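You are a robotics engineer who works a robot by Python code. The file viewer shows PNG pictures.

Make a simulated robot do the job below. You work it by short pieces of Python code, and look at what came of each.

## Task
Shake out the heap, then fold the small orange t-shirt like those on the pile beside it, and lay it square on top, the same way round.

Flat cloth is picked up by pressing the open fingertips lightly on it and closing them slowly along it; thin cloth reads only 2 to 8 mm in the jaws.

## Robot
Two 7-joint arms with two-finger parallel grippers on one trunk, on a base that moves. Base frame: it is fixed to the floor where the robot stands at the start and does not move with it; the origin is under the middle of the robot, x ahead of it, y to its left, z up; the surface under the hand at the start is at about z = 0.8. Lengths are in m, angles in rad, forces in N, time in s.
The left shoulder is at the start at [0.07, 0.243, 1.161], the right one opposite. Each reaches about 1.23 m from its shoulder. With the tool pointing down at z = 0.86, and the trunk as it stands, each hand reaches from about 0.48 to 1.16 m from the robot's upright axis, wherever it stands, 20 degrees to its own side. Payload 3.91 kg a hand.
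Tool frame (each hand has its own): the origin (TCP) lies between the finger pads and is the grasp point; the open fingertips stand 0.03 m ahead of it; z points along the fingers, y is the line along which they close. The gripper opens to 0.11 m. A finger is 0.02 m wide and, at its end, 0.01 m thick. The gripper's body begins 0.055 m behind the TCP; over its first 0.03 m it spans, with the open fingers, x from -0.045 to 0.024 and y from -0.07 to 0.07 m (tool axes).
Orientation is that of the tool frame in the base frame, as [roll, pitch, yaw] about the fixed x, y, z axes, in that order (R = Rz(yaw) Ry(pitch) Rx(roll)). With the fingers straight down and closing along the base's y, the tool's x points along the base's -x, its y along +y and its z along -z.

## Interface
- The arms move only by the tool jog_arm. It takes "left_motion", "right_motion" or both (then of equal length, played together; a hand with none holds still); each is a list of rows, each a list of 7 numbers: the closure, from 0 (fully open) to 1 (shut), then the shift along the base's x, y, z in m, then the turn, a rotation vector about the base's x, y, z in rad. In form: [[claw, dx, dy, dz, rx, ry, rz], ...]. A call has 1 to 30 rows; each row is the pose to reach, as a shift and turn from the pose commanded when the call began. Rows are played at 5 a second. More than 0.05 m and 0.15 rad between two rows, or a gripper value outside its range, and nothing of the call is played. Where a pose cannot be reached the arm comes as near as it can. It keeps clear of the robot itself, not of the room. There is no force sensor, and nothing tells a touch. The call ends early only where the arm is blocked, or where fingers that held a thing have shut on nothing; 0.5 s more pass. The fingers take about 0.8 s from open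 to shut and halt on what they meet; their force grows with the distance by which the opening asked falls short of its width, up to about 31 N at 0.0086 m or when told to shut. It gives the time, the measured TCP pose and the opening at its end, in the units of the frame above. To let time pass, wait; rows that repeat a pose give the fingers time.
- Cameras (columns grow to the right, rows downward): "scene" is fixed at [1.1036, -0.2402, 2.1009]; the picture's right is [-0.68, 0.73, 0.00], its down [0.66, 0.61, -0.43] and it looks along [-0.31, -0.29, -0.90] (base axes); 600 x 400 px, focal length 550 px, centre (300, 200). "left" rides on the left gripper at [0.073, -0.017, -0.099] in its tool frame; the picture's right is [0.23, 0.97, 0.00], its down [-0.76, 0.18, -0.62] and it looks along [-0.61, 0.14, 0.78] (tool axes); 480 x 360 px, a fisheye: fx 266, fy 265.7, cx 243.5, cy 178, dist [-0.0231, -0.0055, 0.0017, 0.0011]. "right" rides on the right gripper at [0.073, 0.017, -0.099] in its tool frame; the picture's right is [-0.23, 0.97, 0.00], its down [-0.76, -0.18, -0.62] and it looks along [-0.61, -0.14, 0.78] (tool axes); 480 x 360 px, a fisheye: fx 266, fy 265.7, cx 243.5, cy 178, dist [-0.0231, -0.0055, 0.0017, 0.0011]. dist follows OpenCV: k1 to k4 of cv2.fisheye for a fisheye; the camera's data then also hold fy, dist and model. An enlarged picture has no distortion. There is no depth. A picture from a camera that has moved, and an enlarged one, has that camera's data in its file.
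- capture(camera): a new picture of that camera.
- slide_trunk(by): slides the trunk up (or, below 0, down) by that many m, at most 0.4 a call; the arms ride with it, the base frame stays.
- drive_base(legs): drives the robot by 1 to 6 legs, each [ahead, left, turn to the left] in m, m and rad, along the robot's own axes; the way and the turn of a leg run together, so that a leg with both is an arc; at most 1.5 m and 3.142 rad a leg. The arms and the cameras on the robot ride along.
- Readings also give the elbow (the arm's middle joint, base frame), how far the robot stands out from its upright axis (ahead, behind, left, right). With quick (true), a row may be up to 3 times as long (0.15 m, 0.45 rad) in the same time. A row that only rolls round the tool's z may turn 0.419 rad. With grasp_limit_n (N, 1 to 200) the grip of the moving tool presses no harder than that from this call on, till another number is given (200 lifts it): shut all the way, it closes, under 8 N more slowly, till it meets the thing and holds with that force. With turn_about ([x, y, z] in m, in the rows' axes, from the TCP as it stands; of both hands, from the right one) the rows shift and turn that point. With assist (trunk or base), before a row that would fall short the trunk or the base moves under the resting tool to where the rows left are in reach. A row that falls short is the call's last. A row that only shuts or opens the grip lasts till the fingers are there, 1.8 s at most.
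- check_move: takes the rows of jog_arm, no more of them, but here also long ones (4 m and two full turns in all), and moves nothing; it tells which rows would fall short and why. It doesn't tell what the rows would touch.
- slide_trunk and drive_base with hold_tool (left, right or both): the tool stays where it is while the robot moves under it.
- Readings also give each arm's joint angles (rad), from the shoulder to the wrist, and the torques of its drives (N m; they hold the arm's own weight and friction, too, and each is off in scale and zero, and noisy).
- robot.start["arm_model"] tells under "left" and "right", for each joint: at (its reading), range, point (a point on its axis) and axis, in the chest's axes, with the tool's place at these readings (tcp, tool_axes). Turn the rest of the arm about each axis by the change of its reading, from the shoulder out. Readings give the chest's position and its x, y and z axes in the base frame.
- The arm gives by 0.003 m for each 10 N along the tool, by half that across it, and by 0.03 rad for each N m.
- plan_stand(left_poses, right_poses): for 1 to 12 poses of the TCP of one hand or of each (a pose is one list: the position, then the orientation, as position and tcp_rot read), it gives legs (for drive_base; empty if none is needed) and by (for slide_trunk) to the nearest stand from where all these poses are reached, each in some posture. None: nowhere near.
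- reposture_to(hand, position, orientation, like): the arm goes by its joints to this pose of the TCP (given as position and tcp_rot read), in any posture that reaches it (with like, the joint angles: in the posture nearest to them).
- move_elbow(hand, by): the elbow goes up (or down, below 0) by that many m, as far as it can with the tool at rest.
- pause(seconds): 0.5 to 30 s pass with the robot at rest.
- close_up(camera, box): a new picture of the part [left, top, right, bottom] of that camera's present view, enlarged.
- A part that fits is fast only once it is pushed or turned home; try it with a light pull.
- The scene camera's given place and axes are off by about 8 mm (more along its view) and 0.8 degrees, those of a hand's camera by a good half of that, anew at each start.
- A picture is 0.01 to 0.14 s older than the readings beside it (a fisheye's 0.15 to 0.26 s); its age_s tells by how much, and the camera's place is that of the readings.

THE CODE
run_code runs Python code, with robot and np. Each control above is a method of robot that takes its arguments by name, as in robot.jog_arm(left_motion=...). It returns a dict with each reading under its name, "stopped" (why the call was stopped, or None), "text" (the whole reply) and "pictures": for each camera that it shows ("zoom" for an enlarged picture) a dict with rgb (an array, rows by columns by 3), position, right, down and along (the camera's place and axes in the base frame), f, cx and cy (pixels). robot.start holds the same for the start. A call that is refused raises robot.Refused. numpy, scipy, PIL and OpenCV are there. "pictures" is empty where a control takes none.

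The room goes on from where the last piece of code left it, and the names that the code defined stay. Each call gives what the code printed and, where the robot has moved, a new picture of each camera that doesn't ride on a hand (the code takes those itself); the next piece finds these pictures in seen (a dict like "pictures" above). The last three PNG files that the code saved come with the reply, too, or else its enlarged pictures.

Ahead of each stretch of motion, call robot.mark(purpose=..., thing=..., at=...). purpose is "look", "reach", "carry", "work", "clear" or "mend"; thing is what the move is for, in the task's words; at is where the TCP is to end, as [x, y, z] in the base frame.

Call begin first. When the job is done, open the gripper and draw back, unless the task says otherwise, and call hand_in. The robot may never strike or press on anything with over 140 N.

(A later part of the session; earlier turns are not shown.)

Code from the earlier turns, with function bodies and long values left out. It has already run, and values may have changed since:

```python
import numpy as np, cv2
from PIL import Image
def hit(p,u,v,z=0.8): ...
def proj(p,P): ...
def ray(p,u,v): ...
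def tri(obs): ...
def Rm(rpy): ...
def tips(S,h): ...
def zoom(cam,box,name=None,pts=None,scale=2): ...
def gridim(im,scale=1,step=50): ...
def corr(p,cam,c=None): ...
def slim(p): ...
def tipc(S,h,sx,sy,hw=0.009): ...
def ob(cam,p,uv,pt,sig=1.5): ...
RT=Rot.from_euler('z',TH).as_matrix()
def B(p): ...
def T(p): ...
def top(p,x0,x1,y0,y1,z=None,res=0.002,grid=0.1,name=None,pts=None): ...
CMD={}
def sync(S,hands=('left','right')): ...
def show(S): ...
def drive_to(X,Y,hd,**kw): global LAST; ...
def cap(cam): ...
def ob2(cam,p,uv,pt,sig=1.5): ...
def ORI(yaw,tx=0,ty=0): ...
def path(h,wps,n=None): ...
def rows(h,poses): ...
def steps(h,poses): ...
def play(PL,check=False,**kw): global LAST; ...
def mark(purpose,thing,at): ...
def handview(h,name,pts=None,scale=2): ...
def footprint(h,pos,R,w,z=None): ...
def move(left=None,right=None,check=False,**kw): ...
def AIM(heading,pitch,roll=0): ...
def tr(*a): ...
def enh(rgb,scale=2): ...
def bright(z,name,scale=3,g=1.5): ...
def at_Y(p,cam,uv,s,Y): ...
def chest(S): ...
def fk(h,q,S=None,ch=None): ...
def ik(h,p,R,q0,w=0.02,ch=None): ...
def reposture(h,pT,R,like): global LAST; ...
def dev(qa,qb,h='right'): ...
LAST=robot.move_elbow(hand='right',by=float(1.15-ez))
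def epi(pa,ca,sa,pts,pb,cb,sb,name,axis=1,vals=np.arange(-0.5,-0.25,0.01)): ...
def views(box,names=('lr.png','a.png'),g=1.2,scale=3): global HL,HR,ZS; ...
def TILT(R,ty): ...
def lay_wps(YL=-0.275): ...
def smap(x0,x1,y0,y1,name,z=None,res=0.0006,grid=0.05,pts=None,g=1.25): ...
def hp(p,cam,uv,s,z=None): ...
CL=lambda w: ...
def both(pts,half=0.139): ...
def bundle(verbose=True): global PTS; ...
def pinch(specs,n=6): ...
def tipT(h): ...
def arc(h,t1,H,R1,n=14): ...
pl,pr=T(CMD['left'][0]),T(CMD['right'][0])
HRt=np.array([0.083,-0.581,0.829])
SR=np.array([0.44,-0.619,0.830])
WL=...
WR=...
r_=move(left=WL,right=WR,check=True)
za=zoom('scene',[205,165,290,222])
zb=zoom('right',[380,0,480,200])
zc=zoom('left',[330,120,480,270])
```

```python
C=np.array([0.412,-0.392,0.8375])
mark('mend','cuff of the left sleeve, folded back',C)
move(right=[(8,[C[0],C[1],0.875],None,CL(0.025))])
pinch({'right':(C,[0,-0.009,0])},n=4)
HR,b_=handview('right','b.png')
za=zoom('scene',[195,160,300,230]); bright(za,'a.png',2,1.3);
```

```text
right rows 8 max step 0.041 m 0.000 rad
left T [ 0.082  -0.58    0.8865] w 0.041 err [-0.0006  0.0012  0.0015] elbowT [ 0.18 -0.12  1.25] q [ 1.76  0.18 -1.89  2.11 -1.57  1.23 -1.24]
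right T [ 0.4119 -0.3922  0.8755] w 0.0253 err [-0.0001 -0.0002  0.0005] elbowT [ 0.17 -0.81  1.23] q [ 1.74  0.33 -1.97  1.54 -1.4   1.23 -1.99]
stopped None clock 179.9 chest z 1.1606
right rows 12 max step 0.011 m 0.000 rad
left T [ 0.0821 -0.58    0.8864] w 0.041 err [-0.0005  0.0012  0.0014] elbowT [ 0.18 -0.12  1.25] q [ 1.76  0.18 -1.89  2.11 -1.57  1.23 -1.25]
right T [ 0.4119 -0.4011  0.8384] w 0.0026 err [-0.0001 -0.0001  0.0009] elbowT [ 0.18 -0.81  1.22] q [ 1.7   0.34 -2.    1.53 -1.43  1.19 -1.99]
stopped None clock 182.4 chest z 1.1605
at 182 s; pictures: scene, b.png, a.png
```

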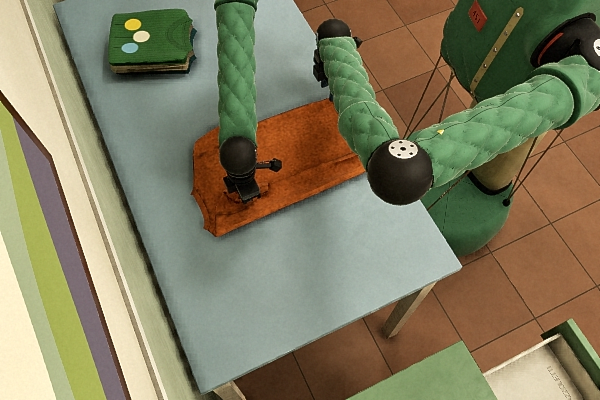

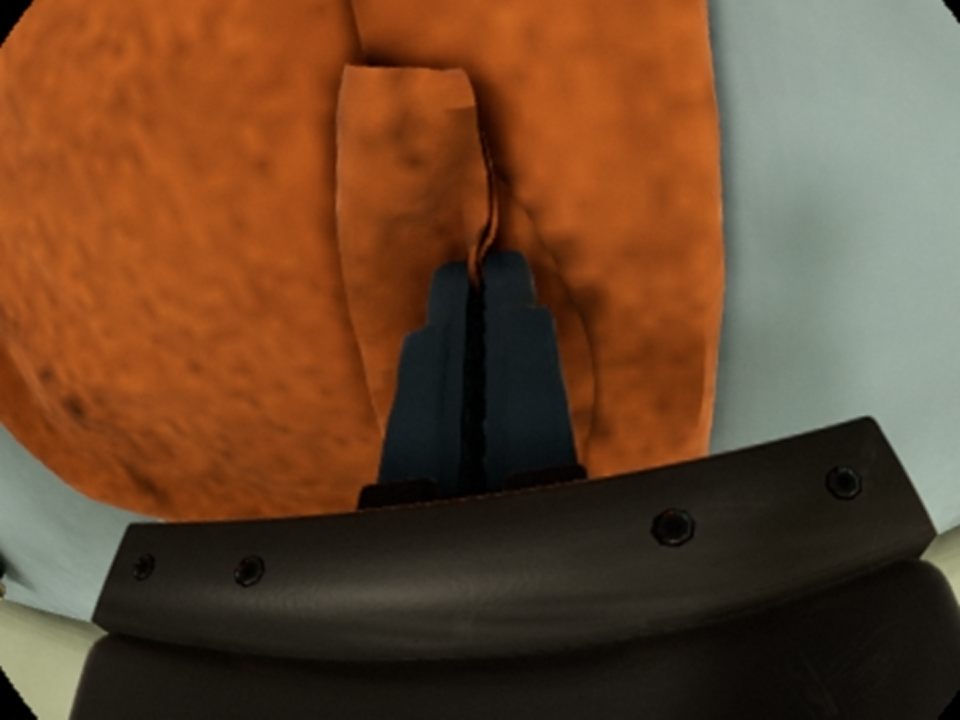

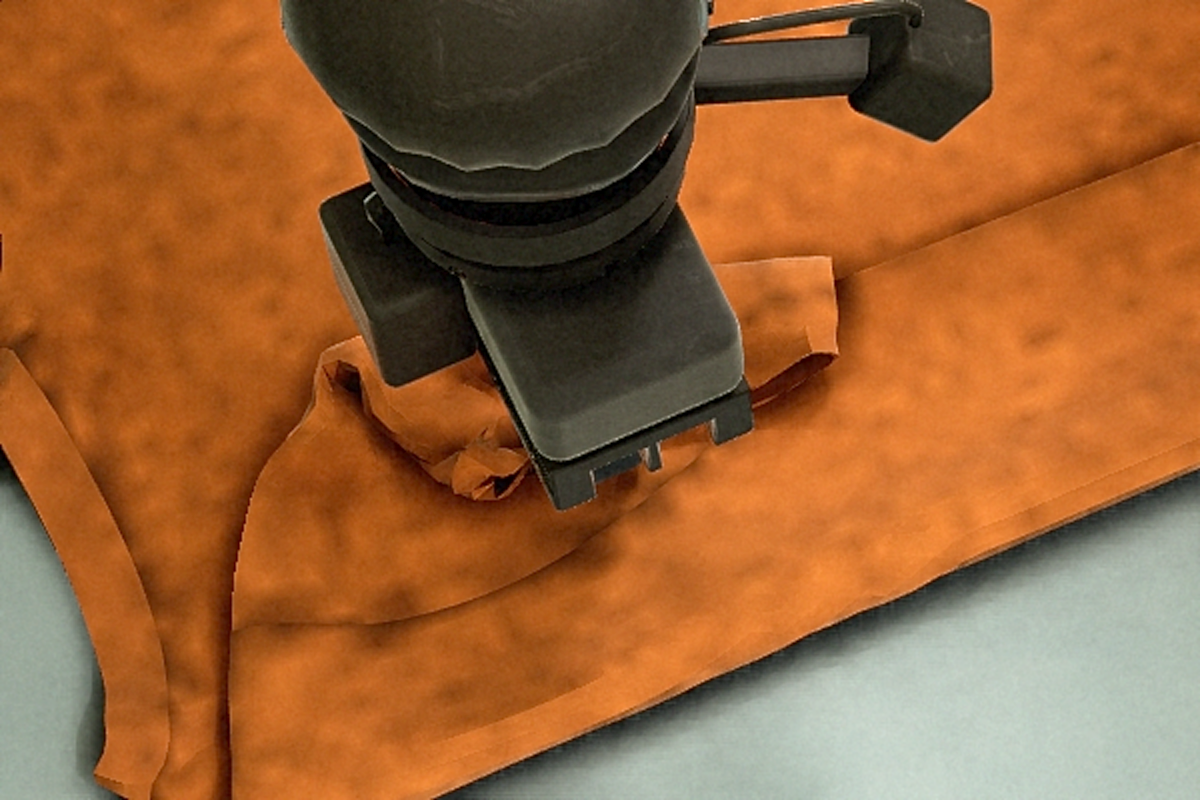

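```python
play({'right':arc('right',[0.408,-0.474,0.811],0.028,ORI(0,30),n=10)})
HR,b_=handview('right','b.png')
smap(0.25,0.6,-0.70,-0.28,'a.png',res=0.0004);
```

```text
right rows 10 max step 0.016 m 0.067 rad
left T [ 0.082  -0.58    0.8865] w 0.041 err [-0.0006  0.0012  0.0015] elbowT [ 0.18 -0.12  1.25] q [ 1.76  0.18 -1.9   2.11 -1.56  1.22 -1.25]
right T [ 0.4078 -0.4894  0.8378] w 0.0026 err [-0.0004 -0.0003  0.0008] elbowT [ 0.11 -0.97  1.14] q [ 1.55  0.66 -1.82  1.65 -1.26  0.88 -2.3 ]
stopped None clock 185.0 chest z 1.1596
at 185 s; pictures: scene, b.png, a.png
```

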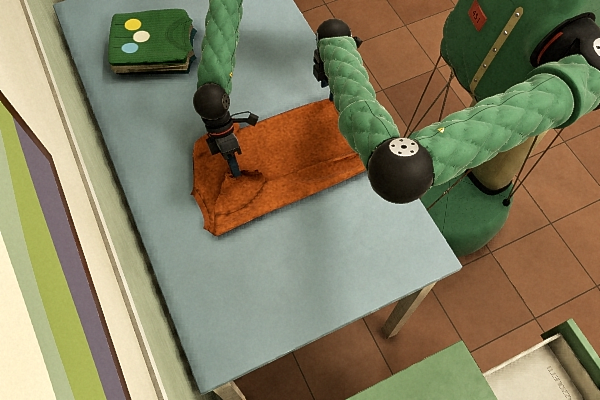

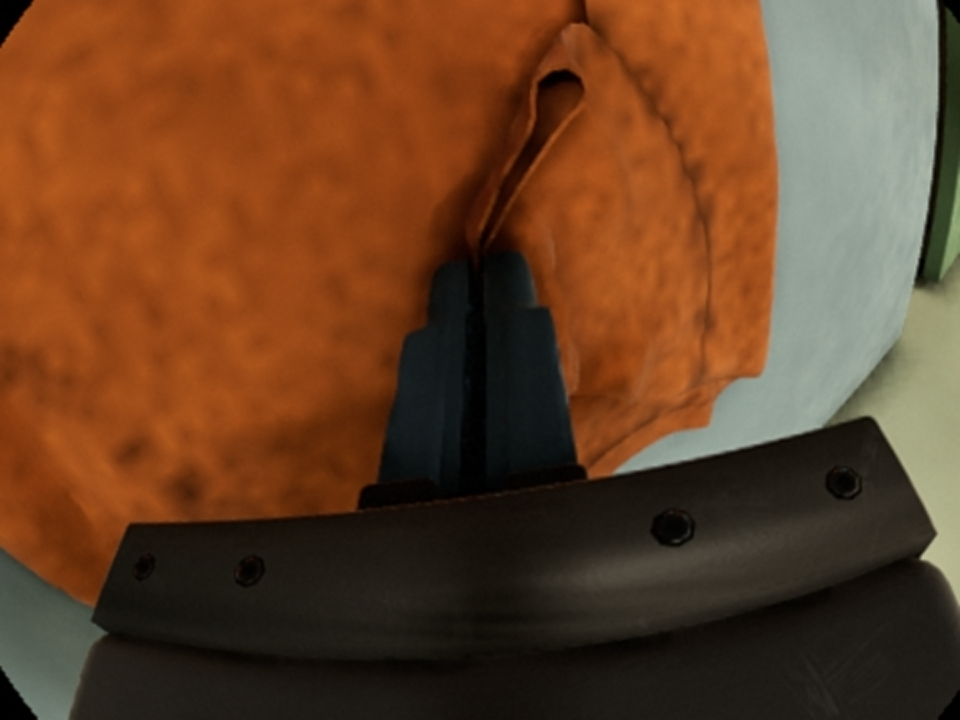

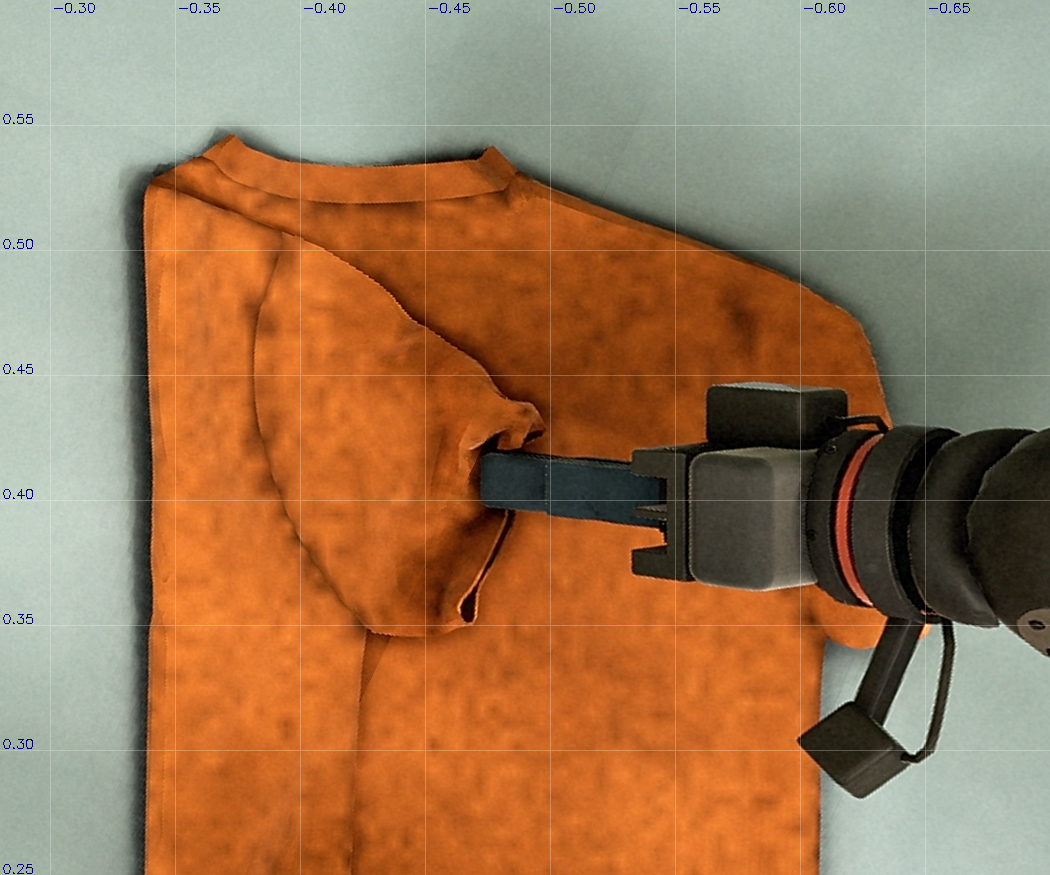

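```python
def tcp_for(tip,R): return np.array(tip)-(RT.T@R)[:,2]*0.03
SR=np.array([0.44,-0.625,0.830]); HRt=np.array([0.081,-0.5875,0.8285])
WR=[(2,tcp_for([0.408,-0.479,0.8125],ORI(0,28)),ORI(0,28),CL(0.02)),(7,tcp_for([0.405,-0.52,0.8115],ORI(0,15)),ORI(0,15),CL(0.02)),(10,[0.42,-0.58,0.875],ORI(0,5),CL(0.028)),(14,[SR[0],SR[1],0.865],ORI(0),CL(0.028))]
WL=[(10,None,None,None),(14,[HRt[0],HRt[1],0.865],None,CL(0.028))]
mark('reach','right sleeve and hem corner of the orange t-shirt',SR)
move(left=WL,right=WR)
HL,a_=handview('left',None,footprint('left',HRt,ORI(0),0.028)); HR,b_=handview('right',None,footprint('right',SR,ORI(0),0.028)); Image.fromarray(np.hstack([a_,b_])).save('lr.png')
smap(0.02,0.6,-0.70,-0.28,'a.png',res=0.0005);
```

```text
left rows 14 max step 0.007 m 0.000 rad
right rows 14 max step 0.026 m 0.065 rad
left T [ 0.0797 -0.586   0.8668] w 0.0282 err [-0.0007  0.0019  0.0018] elbowT [ 0.18 -0.13  1.24] q [ 1.74  0.16 -1.92  2.1  -1.59  1.21 -1.23]
right T [ 0.4395 -0.6253  0.8647] w 0.0288 err [-0.0006 -0.0001 -0.0003] elbowT [ 0.1  -0.97  1.22] q [ 1.74  0.66 -2.    1.6  -1.45  1.23 -2.24]
stopped None clock 188.3 chest z 1.1588
at 188 s; pictures: scene, lr.png, a.png
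```

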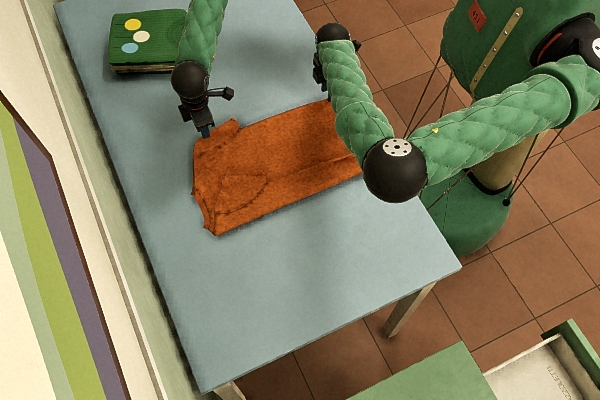

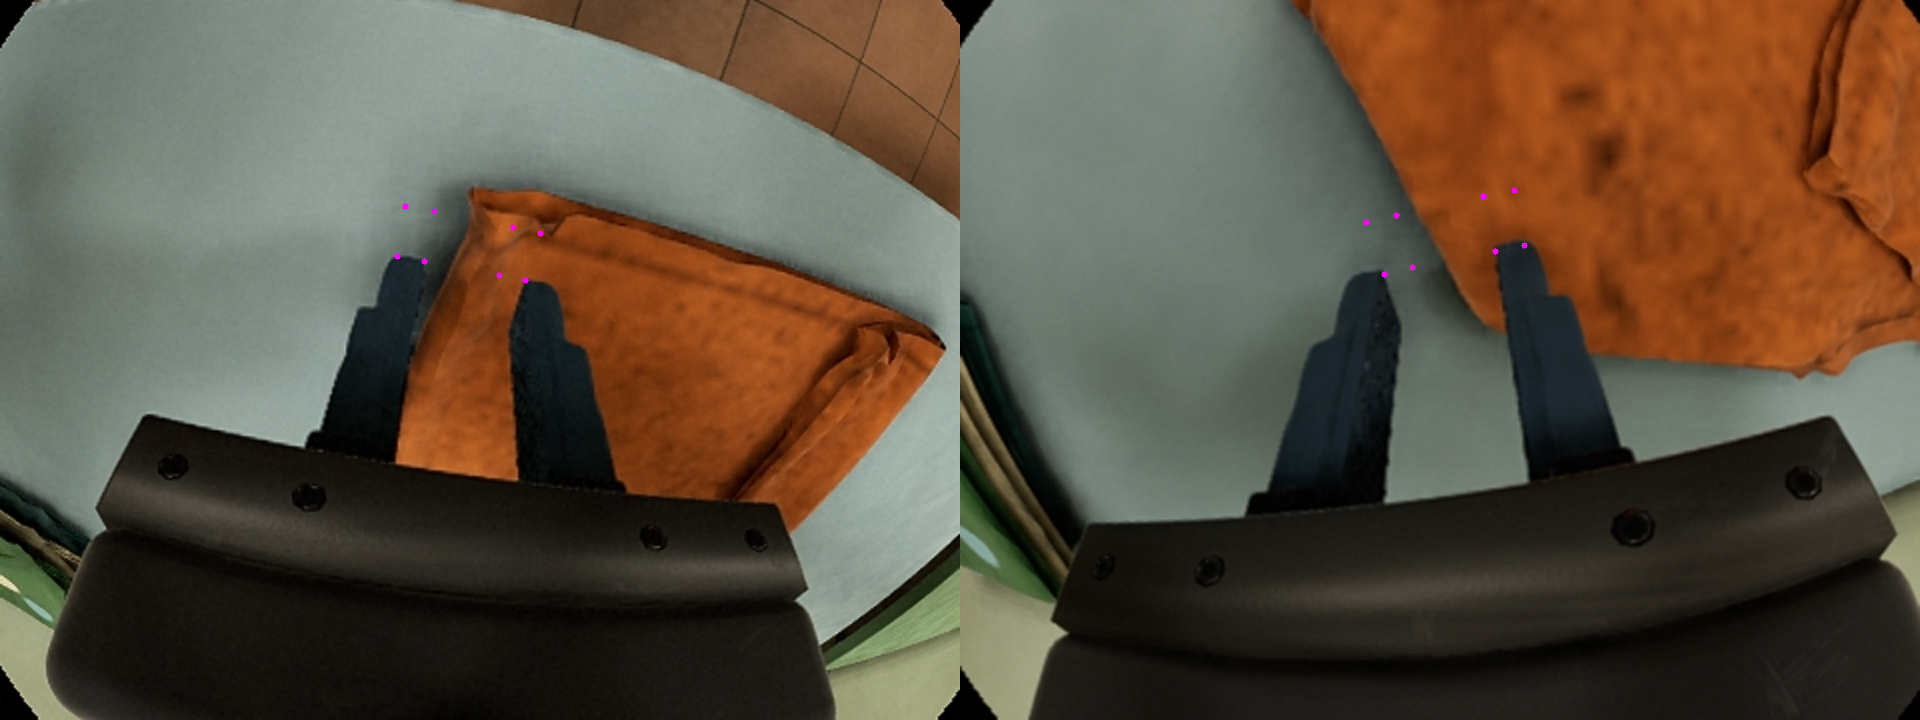

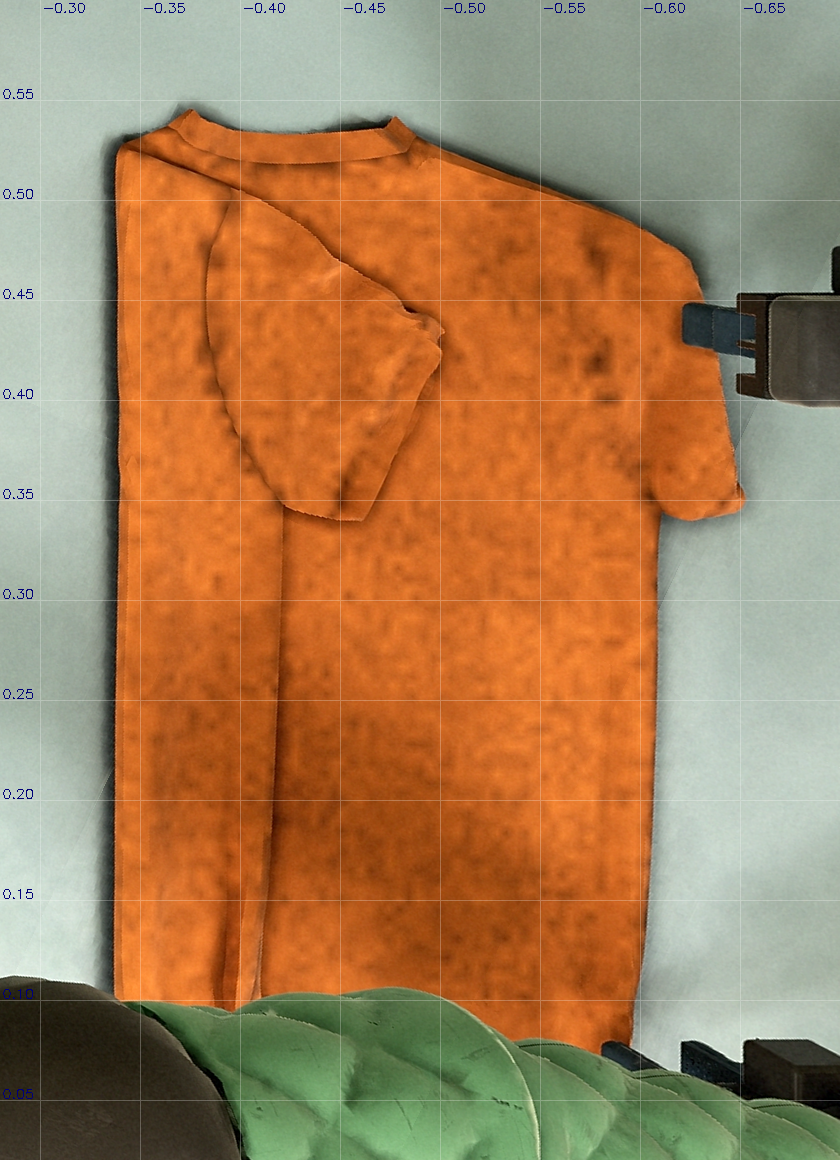

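```python
pinch({'right':([0.44,-0.621,0.830],[0,0.011,0]),'left':([0.082,-0.5845,0.8285],[0,0.011,0])},n=4)
if LAST['right_width']>0.0015 and LAST['left_width']>0.0015:
    PL={'left':arc('left',[0.082,-0.4925,0.810],0.032,ORI(0,-28)),'right':arc('right',[0.44,-0.445,0.816],0.058,ORI(0,-28))}
    if 'every row' in play(PL,check=True)['text']:
        mark('work','fold the right side of the orange t-shirt',T(PL['right'][-1][0]))
        play(PL)
HL,a_=handview('left',None); HR,b_=handview('right',None); Image.fromarray(np.hstack([a_,b_])).save('lr.png')
smap(0.02,0.6,-0.66,-0.26,'a.png',res=0.0005);
```

```text
right rows 12 max step 0.010 m 0.000 rad
left rows 12 max step 0.010 m 0.000 rad
left T [ 0.0803 -0.5736  0.8323] w 0.0032 err [-0.0016  0.0005  0.0038] elbowT [ 0.19 -0.12  1.22] q [ 1.7   0.18 -1.96  2.1  -1.65  1.19 -1.23]
right T [ 0.4405 -0.6109  0.8336] w 0.0022 err [ 0.0001 -0.001   0.0036] elbowT [ 0.11 -0.96  1.21] q [ 1.71  0.63 -2.02  1.57 -1.46  1.2  -2.23]
stopped None clock 190.9 chest z 1.1602
left rows 14 max step 0.013 m 0.045 rad
right rows 14 max step 0.025 m 0.045 rad
every row is in reach
left rows 14 max step 0.013 m 0.045 rad
right rows 14 max step 0.025 m 0.045 rad
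left T [ 0.0805 -0.4767  0.8373] w 0.0032 err [-0.0008  0.0021  0.0008] elbowT [0.12 0.09 1.15] q [ 1.58  0.59 -1.94  2.31 -1.94  0.82 -1.34]
right T [ 0.4399 -0.4303  0.8427] w 0.0022 err [0.0001 0.0006 0.0002] elbowT [ 0.19 -0.72  1.24] q [ 1.75  0.17 -2.13  1.37 -1.49  1.53 -1.98]
stopped None clock 194.9 chest z 1.1623
at 195 s; pictures: scene, lr.png, a.png
```

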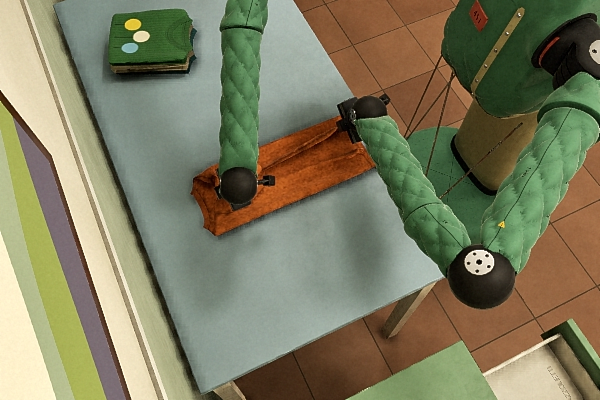

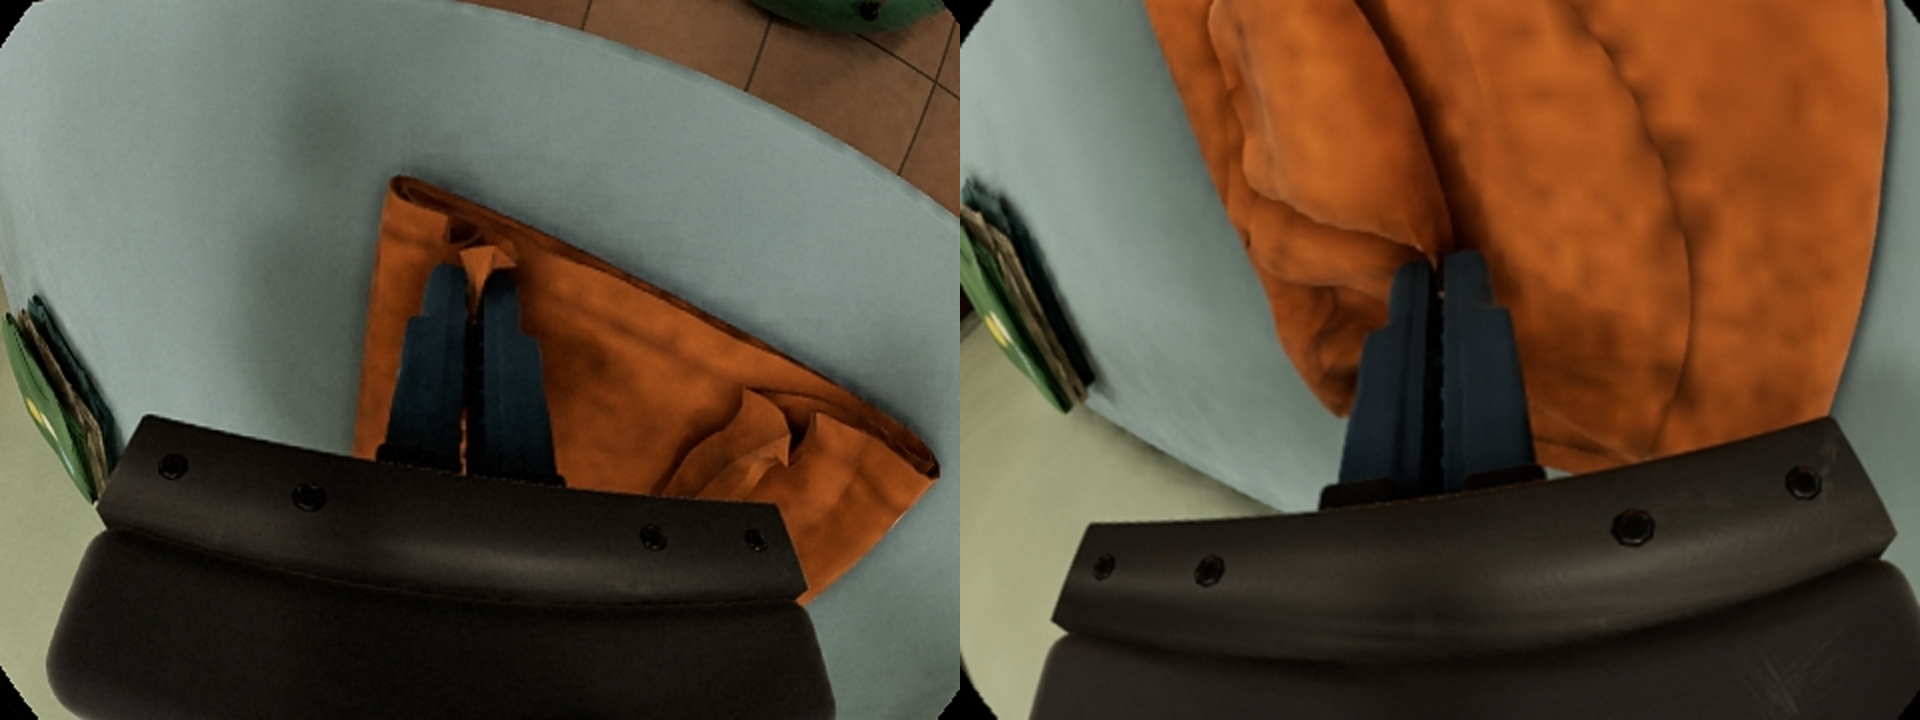

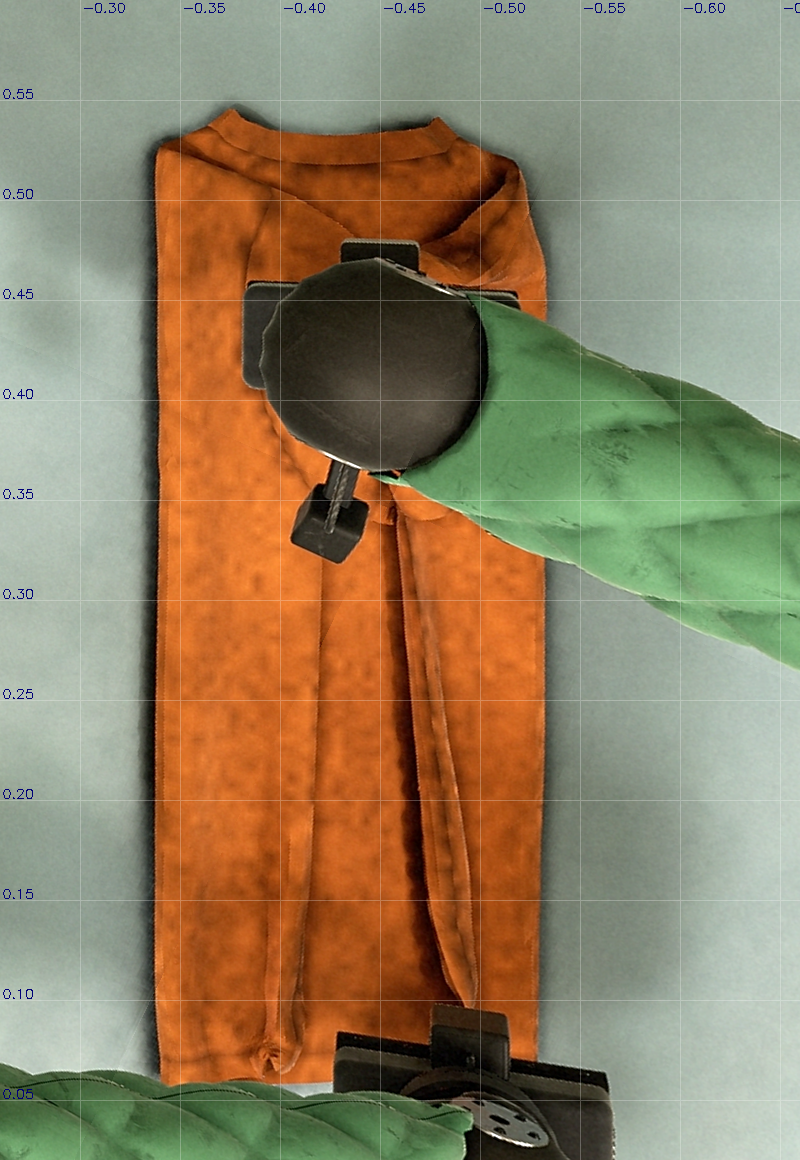

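```python
WL=[(2,tcp_for([0.082,-0.488,0.811],ORI(0,-26)),ORI(0,-26),CL(0.02)),(8,tcp_for([0.082,-0.447,0.8085],ORI(0,-12)),ORI(0,-12),CL(0.02)),(12,[0.082,-0.415,0.875],ORI(0),CL(0.02))]
WR=[(3,tcp_for([0.44,-0.439,0.819],ORI(0,-26)),ORI(0,-26),CL(0.022)),(7,[0.435,-0.44,0.885],ORI(0,-14),CL(0.025)),(12,[0.41,-0.505,0.89],ORI(0),CL(0.025))]
mark('mend','cuff of the right sleeve, folded back',[0.41,-0.505,0.84])
move(left=WL,right=WR)
HL,a_=handview('left',None); HR,b_=handview('right',None); Image.fromarray(np.hstack([a_,b_])).save('lr.png')
za=zoom('scene',[190,135,275,200]); bright(za,'a.png',3,1.3)
zb=zoom('right',[150,0,330,180]); bright(zb,'b.png',2,1.3);
```

```text
left rows 12 max step 0.015 m 0.069 rad
right rows 12 max step 0.019 m 0.065 rad
left T [ 0.0802 -0.4141  0.8756] w 0.0202 err [-0.0014  0.0015  0.0006] elbowT [0.13 0.05 1.25] q [ 1.8   0.5  -2.    2.32 -1.66  1.19 -1.35]
right T [ 0.4097 -0.5048  0.8902] w 0.025 err [-0.0002  0.0003  0.0002] elbowT [ 0.14 -0.91  1.24] q [ 1.76  0.52 -1.97  1.64 -1.43  1.25 -2.06]
stopped None clock 198.5 chest z 1.1599
at 199 s; pictures: scene, lr.png, a.png, b.png
```

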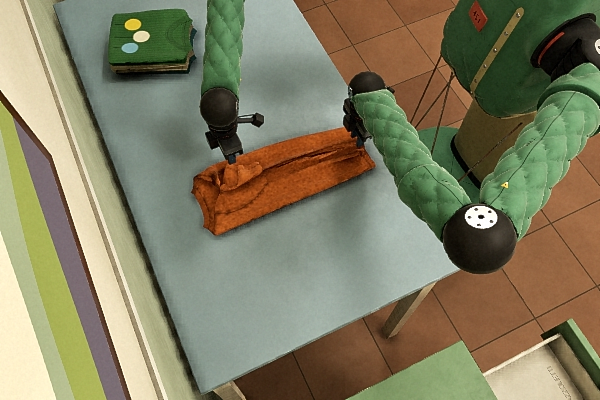

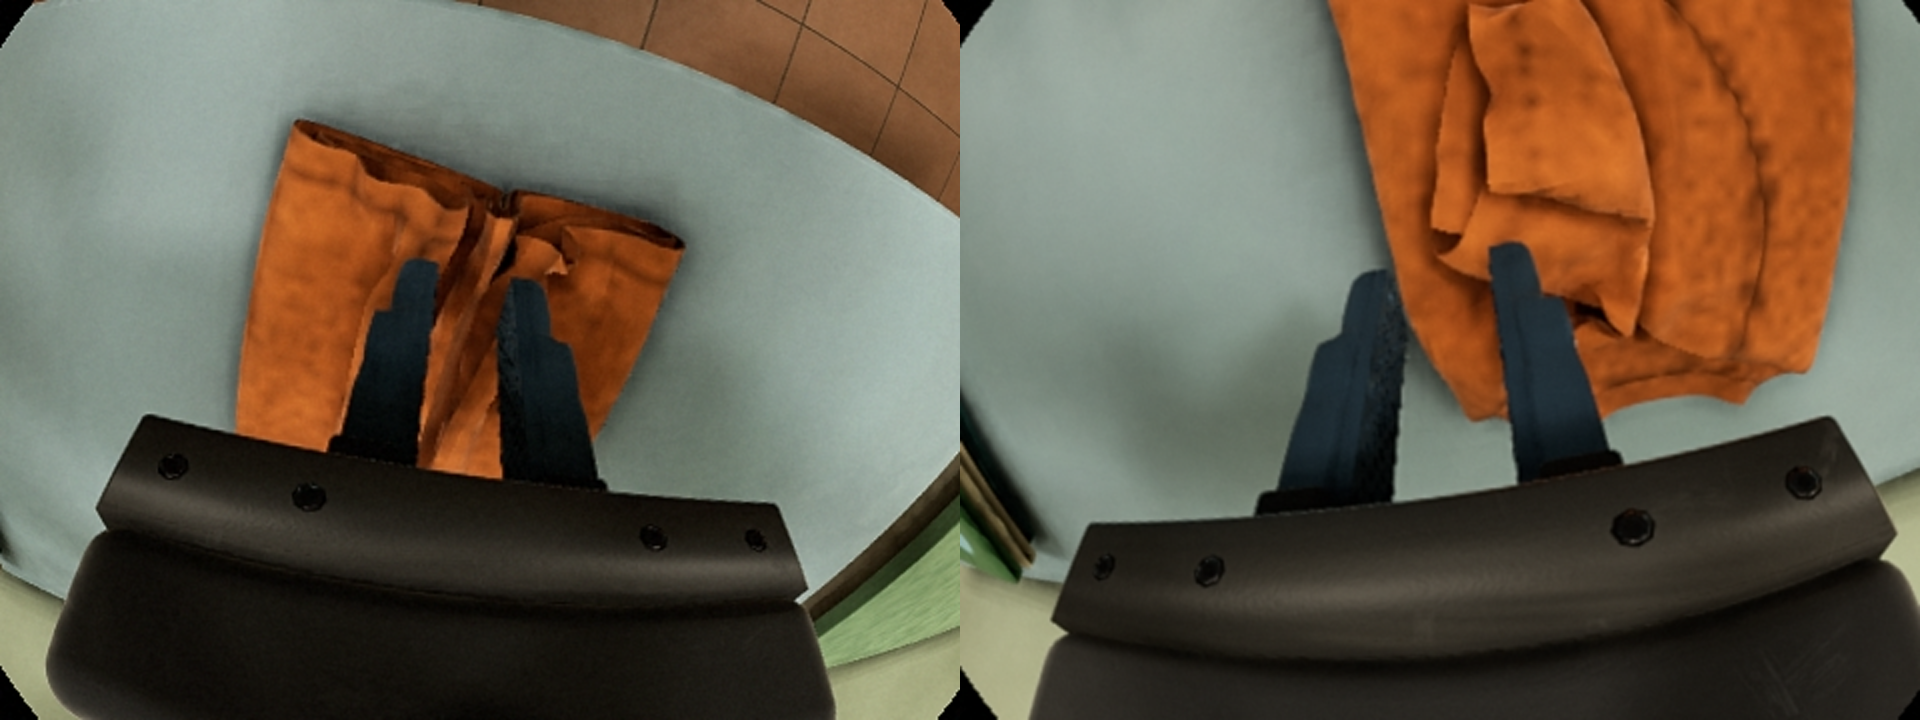

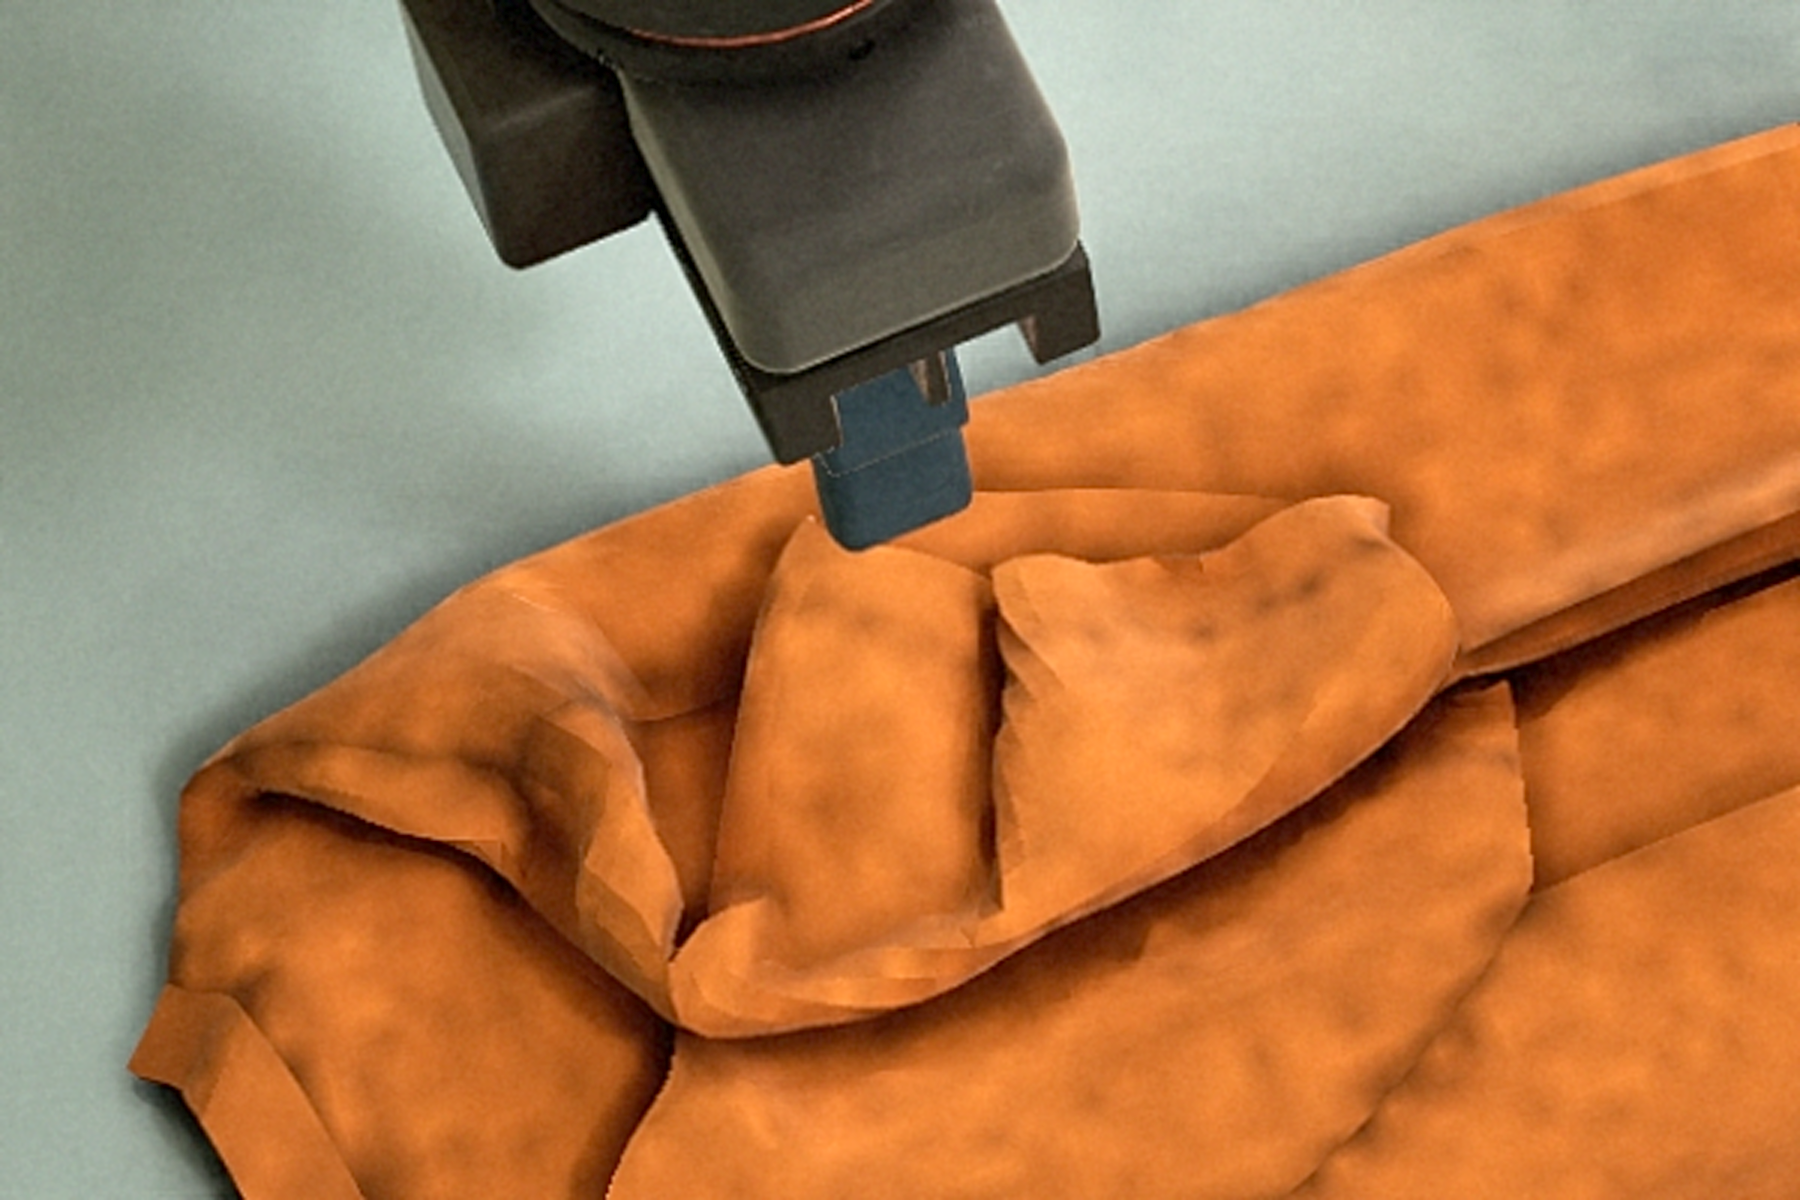

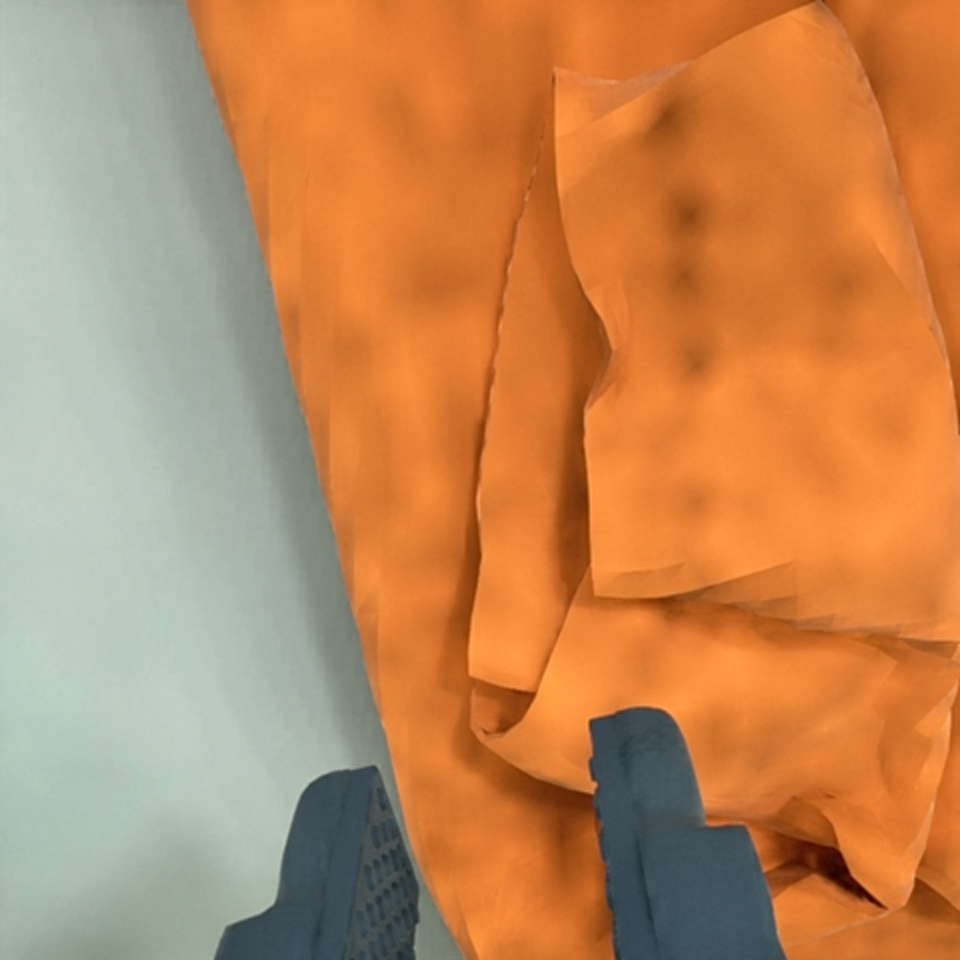

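```python
smap(0.02,0.6,-0.62,-0.26,'a.png',res=0.0005);
top(corr(HL,'left'),0.02,0.22,-0.58,-0.28,z=0.805,res=0.0003,grid=0.02,name='b.png')
for nm,a,b in [('cuff near',(1390,503),(555,68)),('top layer tip',(993,570),(594,595)),('cuff far',(812,517),(475,735)),('fold far',(672,975),(905,905))]:
    print(nm,tr((za,'scene',3,a),(zb,'right',2,b)))
for nm,a,z in [('low edge',(478,500),0.812),('low edge',(470,675),0.812),('low edge',(510,260),0.812),('top edge',(587,420),0.825),('fold',(950,360),0.82),('apex',(330,520),0.805)]:
    print(nm,hp(zb,'right',a,2,z))
zc=zoom('left',[120,40,360,180]); bright(zc,'c.png',3,1.3);
```

```text
cuff near (array([ 0.341, -0.481,  0.815]), array([0.0004, 0.0004]))
top layer tip (array([ 0.399, -0.488,  0.828]), array([0.0006, 0.0006]))
cuff far (array([ 0.419, -0.511,  0.823]), array([0.0004, 0.0004]))
fold far (array([ 0.465, -0.447,  0.829]), array([0.0014, 0.0014]))
low edge [ 0.3868 -0.5022  0.812 ]
low edge [ 0.4132 -0.5101  0.812 ]
low edge [ 0.3583 -0.4909  0.812 ]
top edge [ 0.3765 -0.4849  0.825 ]
fold [ 0.3815 -0.4372  0.82  ]
apex [ 0.3864 -0.5258  0.805 ]
at 199 s; pictures: a.png, b.png, c.png
```

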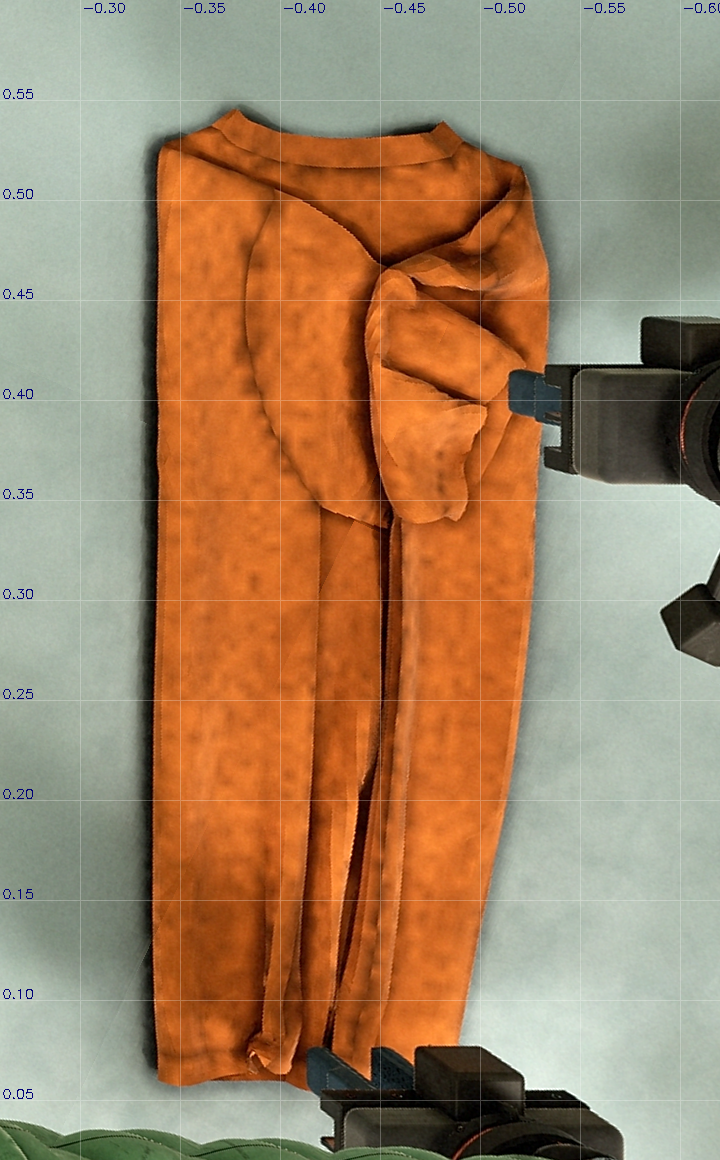

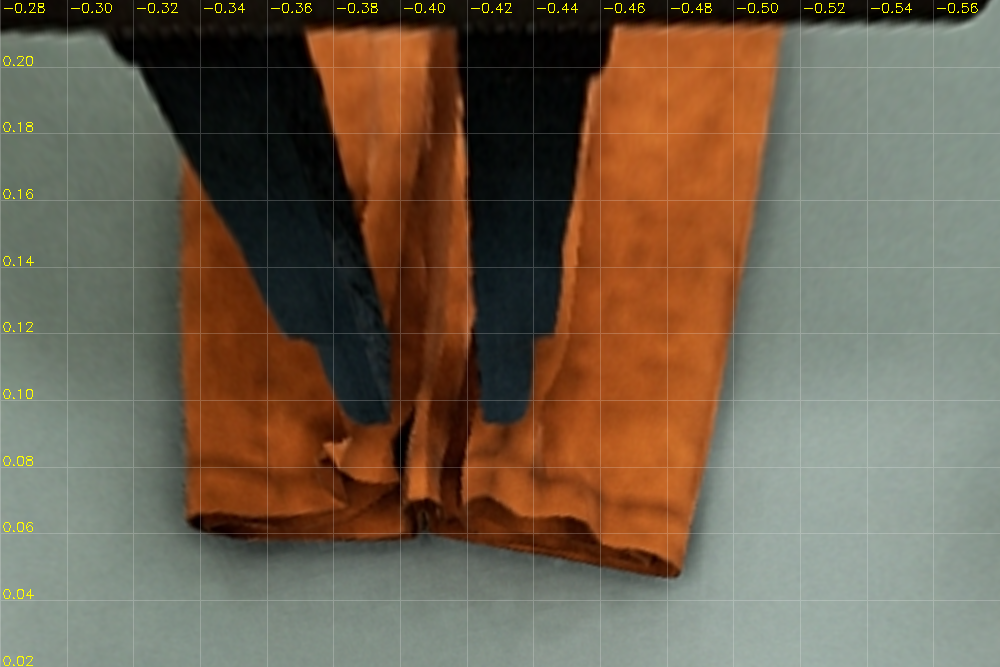

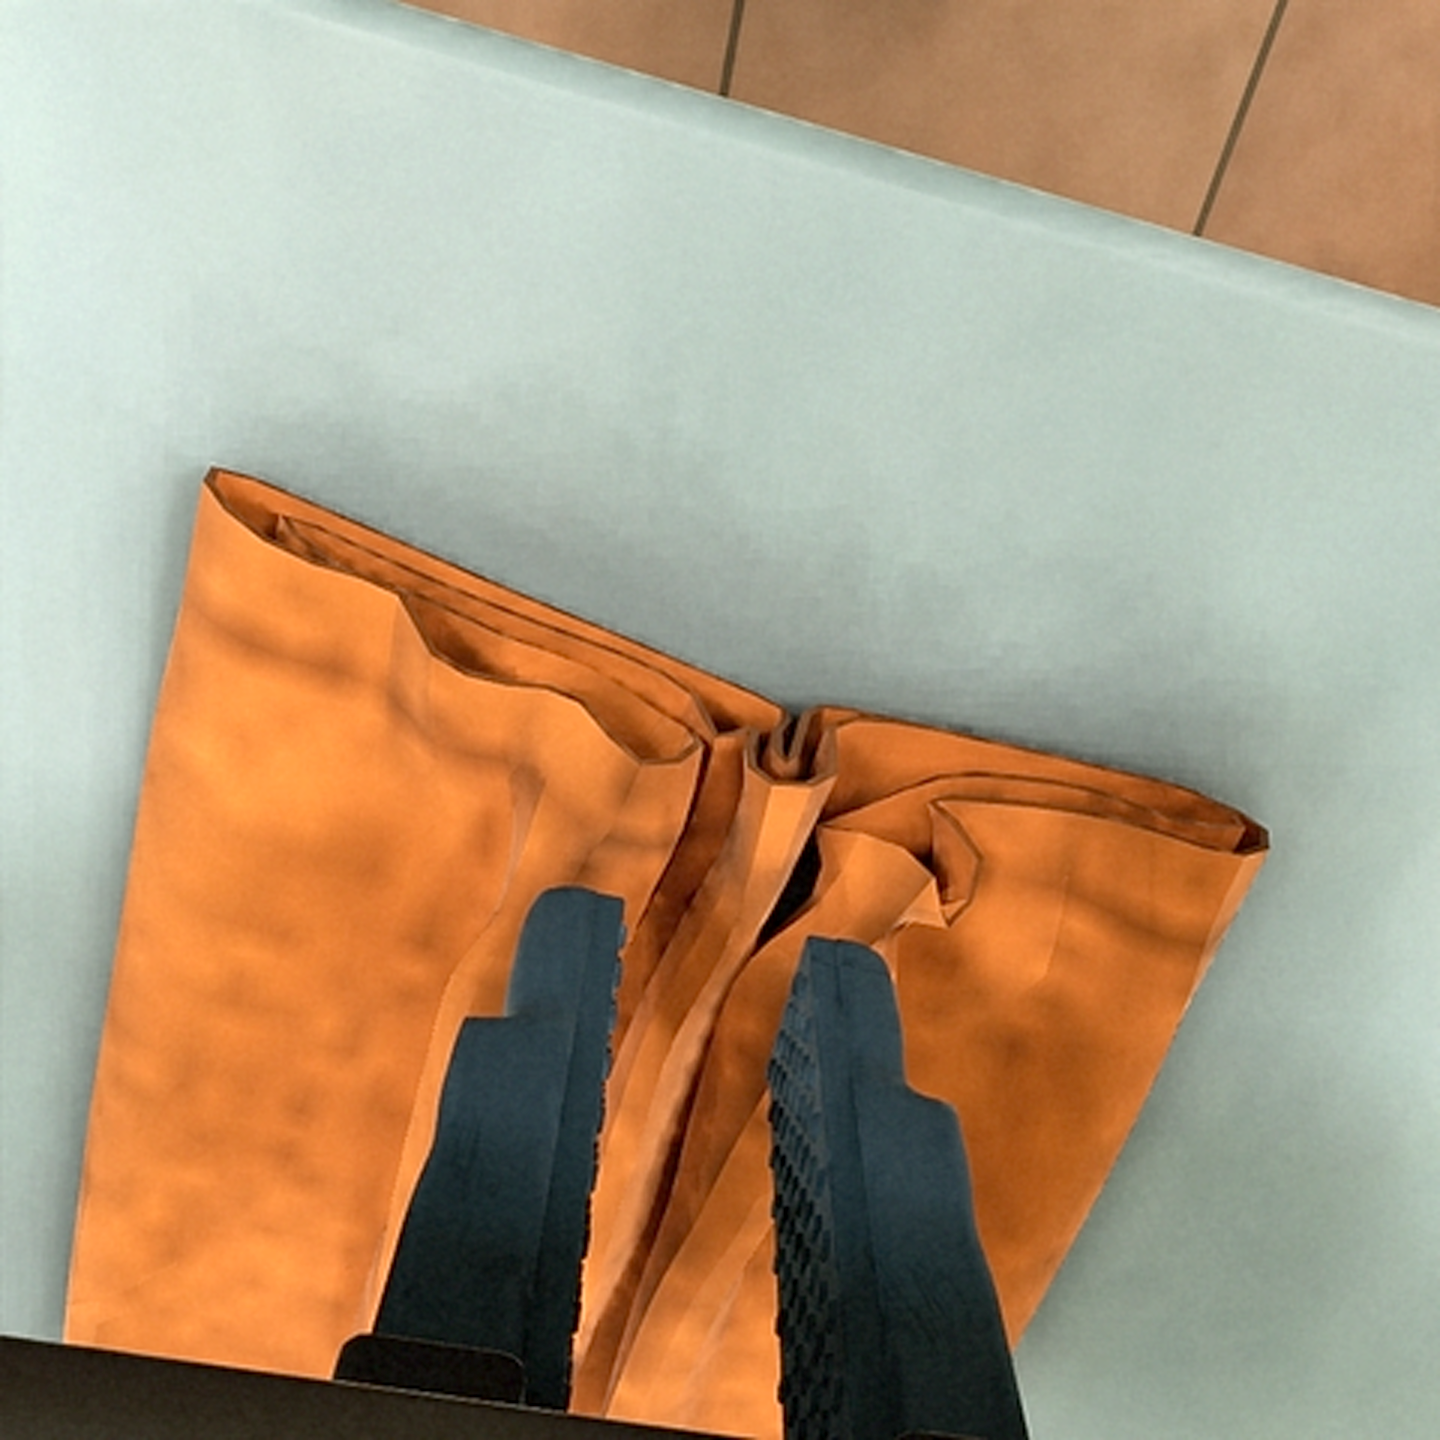

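```python
mark('mend','ridge in the hem and cuff of the right sleeve',[0.392,-0.4935,0.841])
a=path('left',[(3,[0.088,-0.4035,0.858],None,CL(0.06)),(7,[0.088,-0.4035,0.8325],None,CL(0.06))]); p0,R0,c0=a[-1]
a+=[a[-1]]+[(p0+RT@np.array([0,-0.022*k/6,0]),R0,CL(0.06+0.044*k/6)) for k in range(1,7)]; a+=[a[-1]]*2
b=path('right',[(3,[0.392,-0.4935,0.868],None,CL(0.035)),(7,[0.392,-0.4935,0.841],None,CL(0.035))]); p0,R0,c0=b[-1]
b+=[b[-1]]+[(p0+RT@np.array([0,0.014*k/5,0]),R0,c0+(1-c0)*k/5) for k in range(1,6)]
play({'left':a,'right':b})
HL,a_=handview('left',None); HR,b_=handview('right',None); Image.fromarray(np.hstack([a_,b_])).save('lr.png')
smap(0.02,0.6,-0.62,-0.26,'a.png',res=0.0005);
```

```text
left rows 16 max step 0.009 m 0.000 rad
right rows 16 max step 0.013 m 0.000 rad
left T [ 0.0864 -0.4242  0.8348] w 0.104 err [-0.001   0.0017  0.0023] elbowT [0.14 0.03 1.23] q [ 1.74  0.47 -2.04  2.28 -1.73  1.17 -1.34]
right T [ 0.3917 -0.4793  0.8417] w 0.0032 err [-0.0002  0.0003  0.0007] elbowT [ 0.15 -0.89  1.21] q [ 1.71  0.48 -1.99  1.65 -1.48  1.2  -2.01]
stopped None clock 201.9 chest z 1.1601
at 202 s; pictures: scene, lr.png, a.png
```

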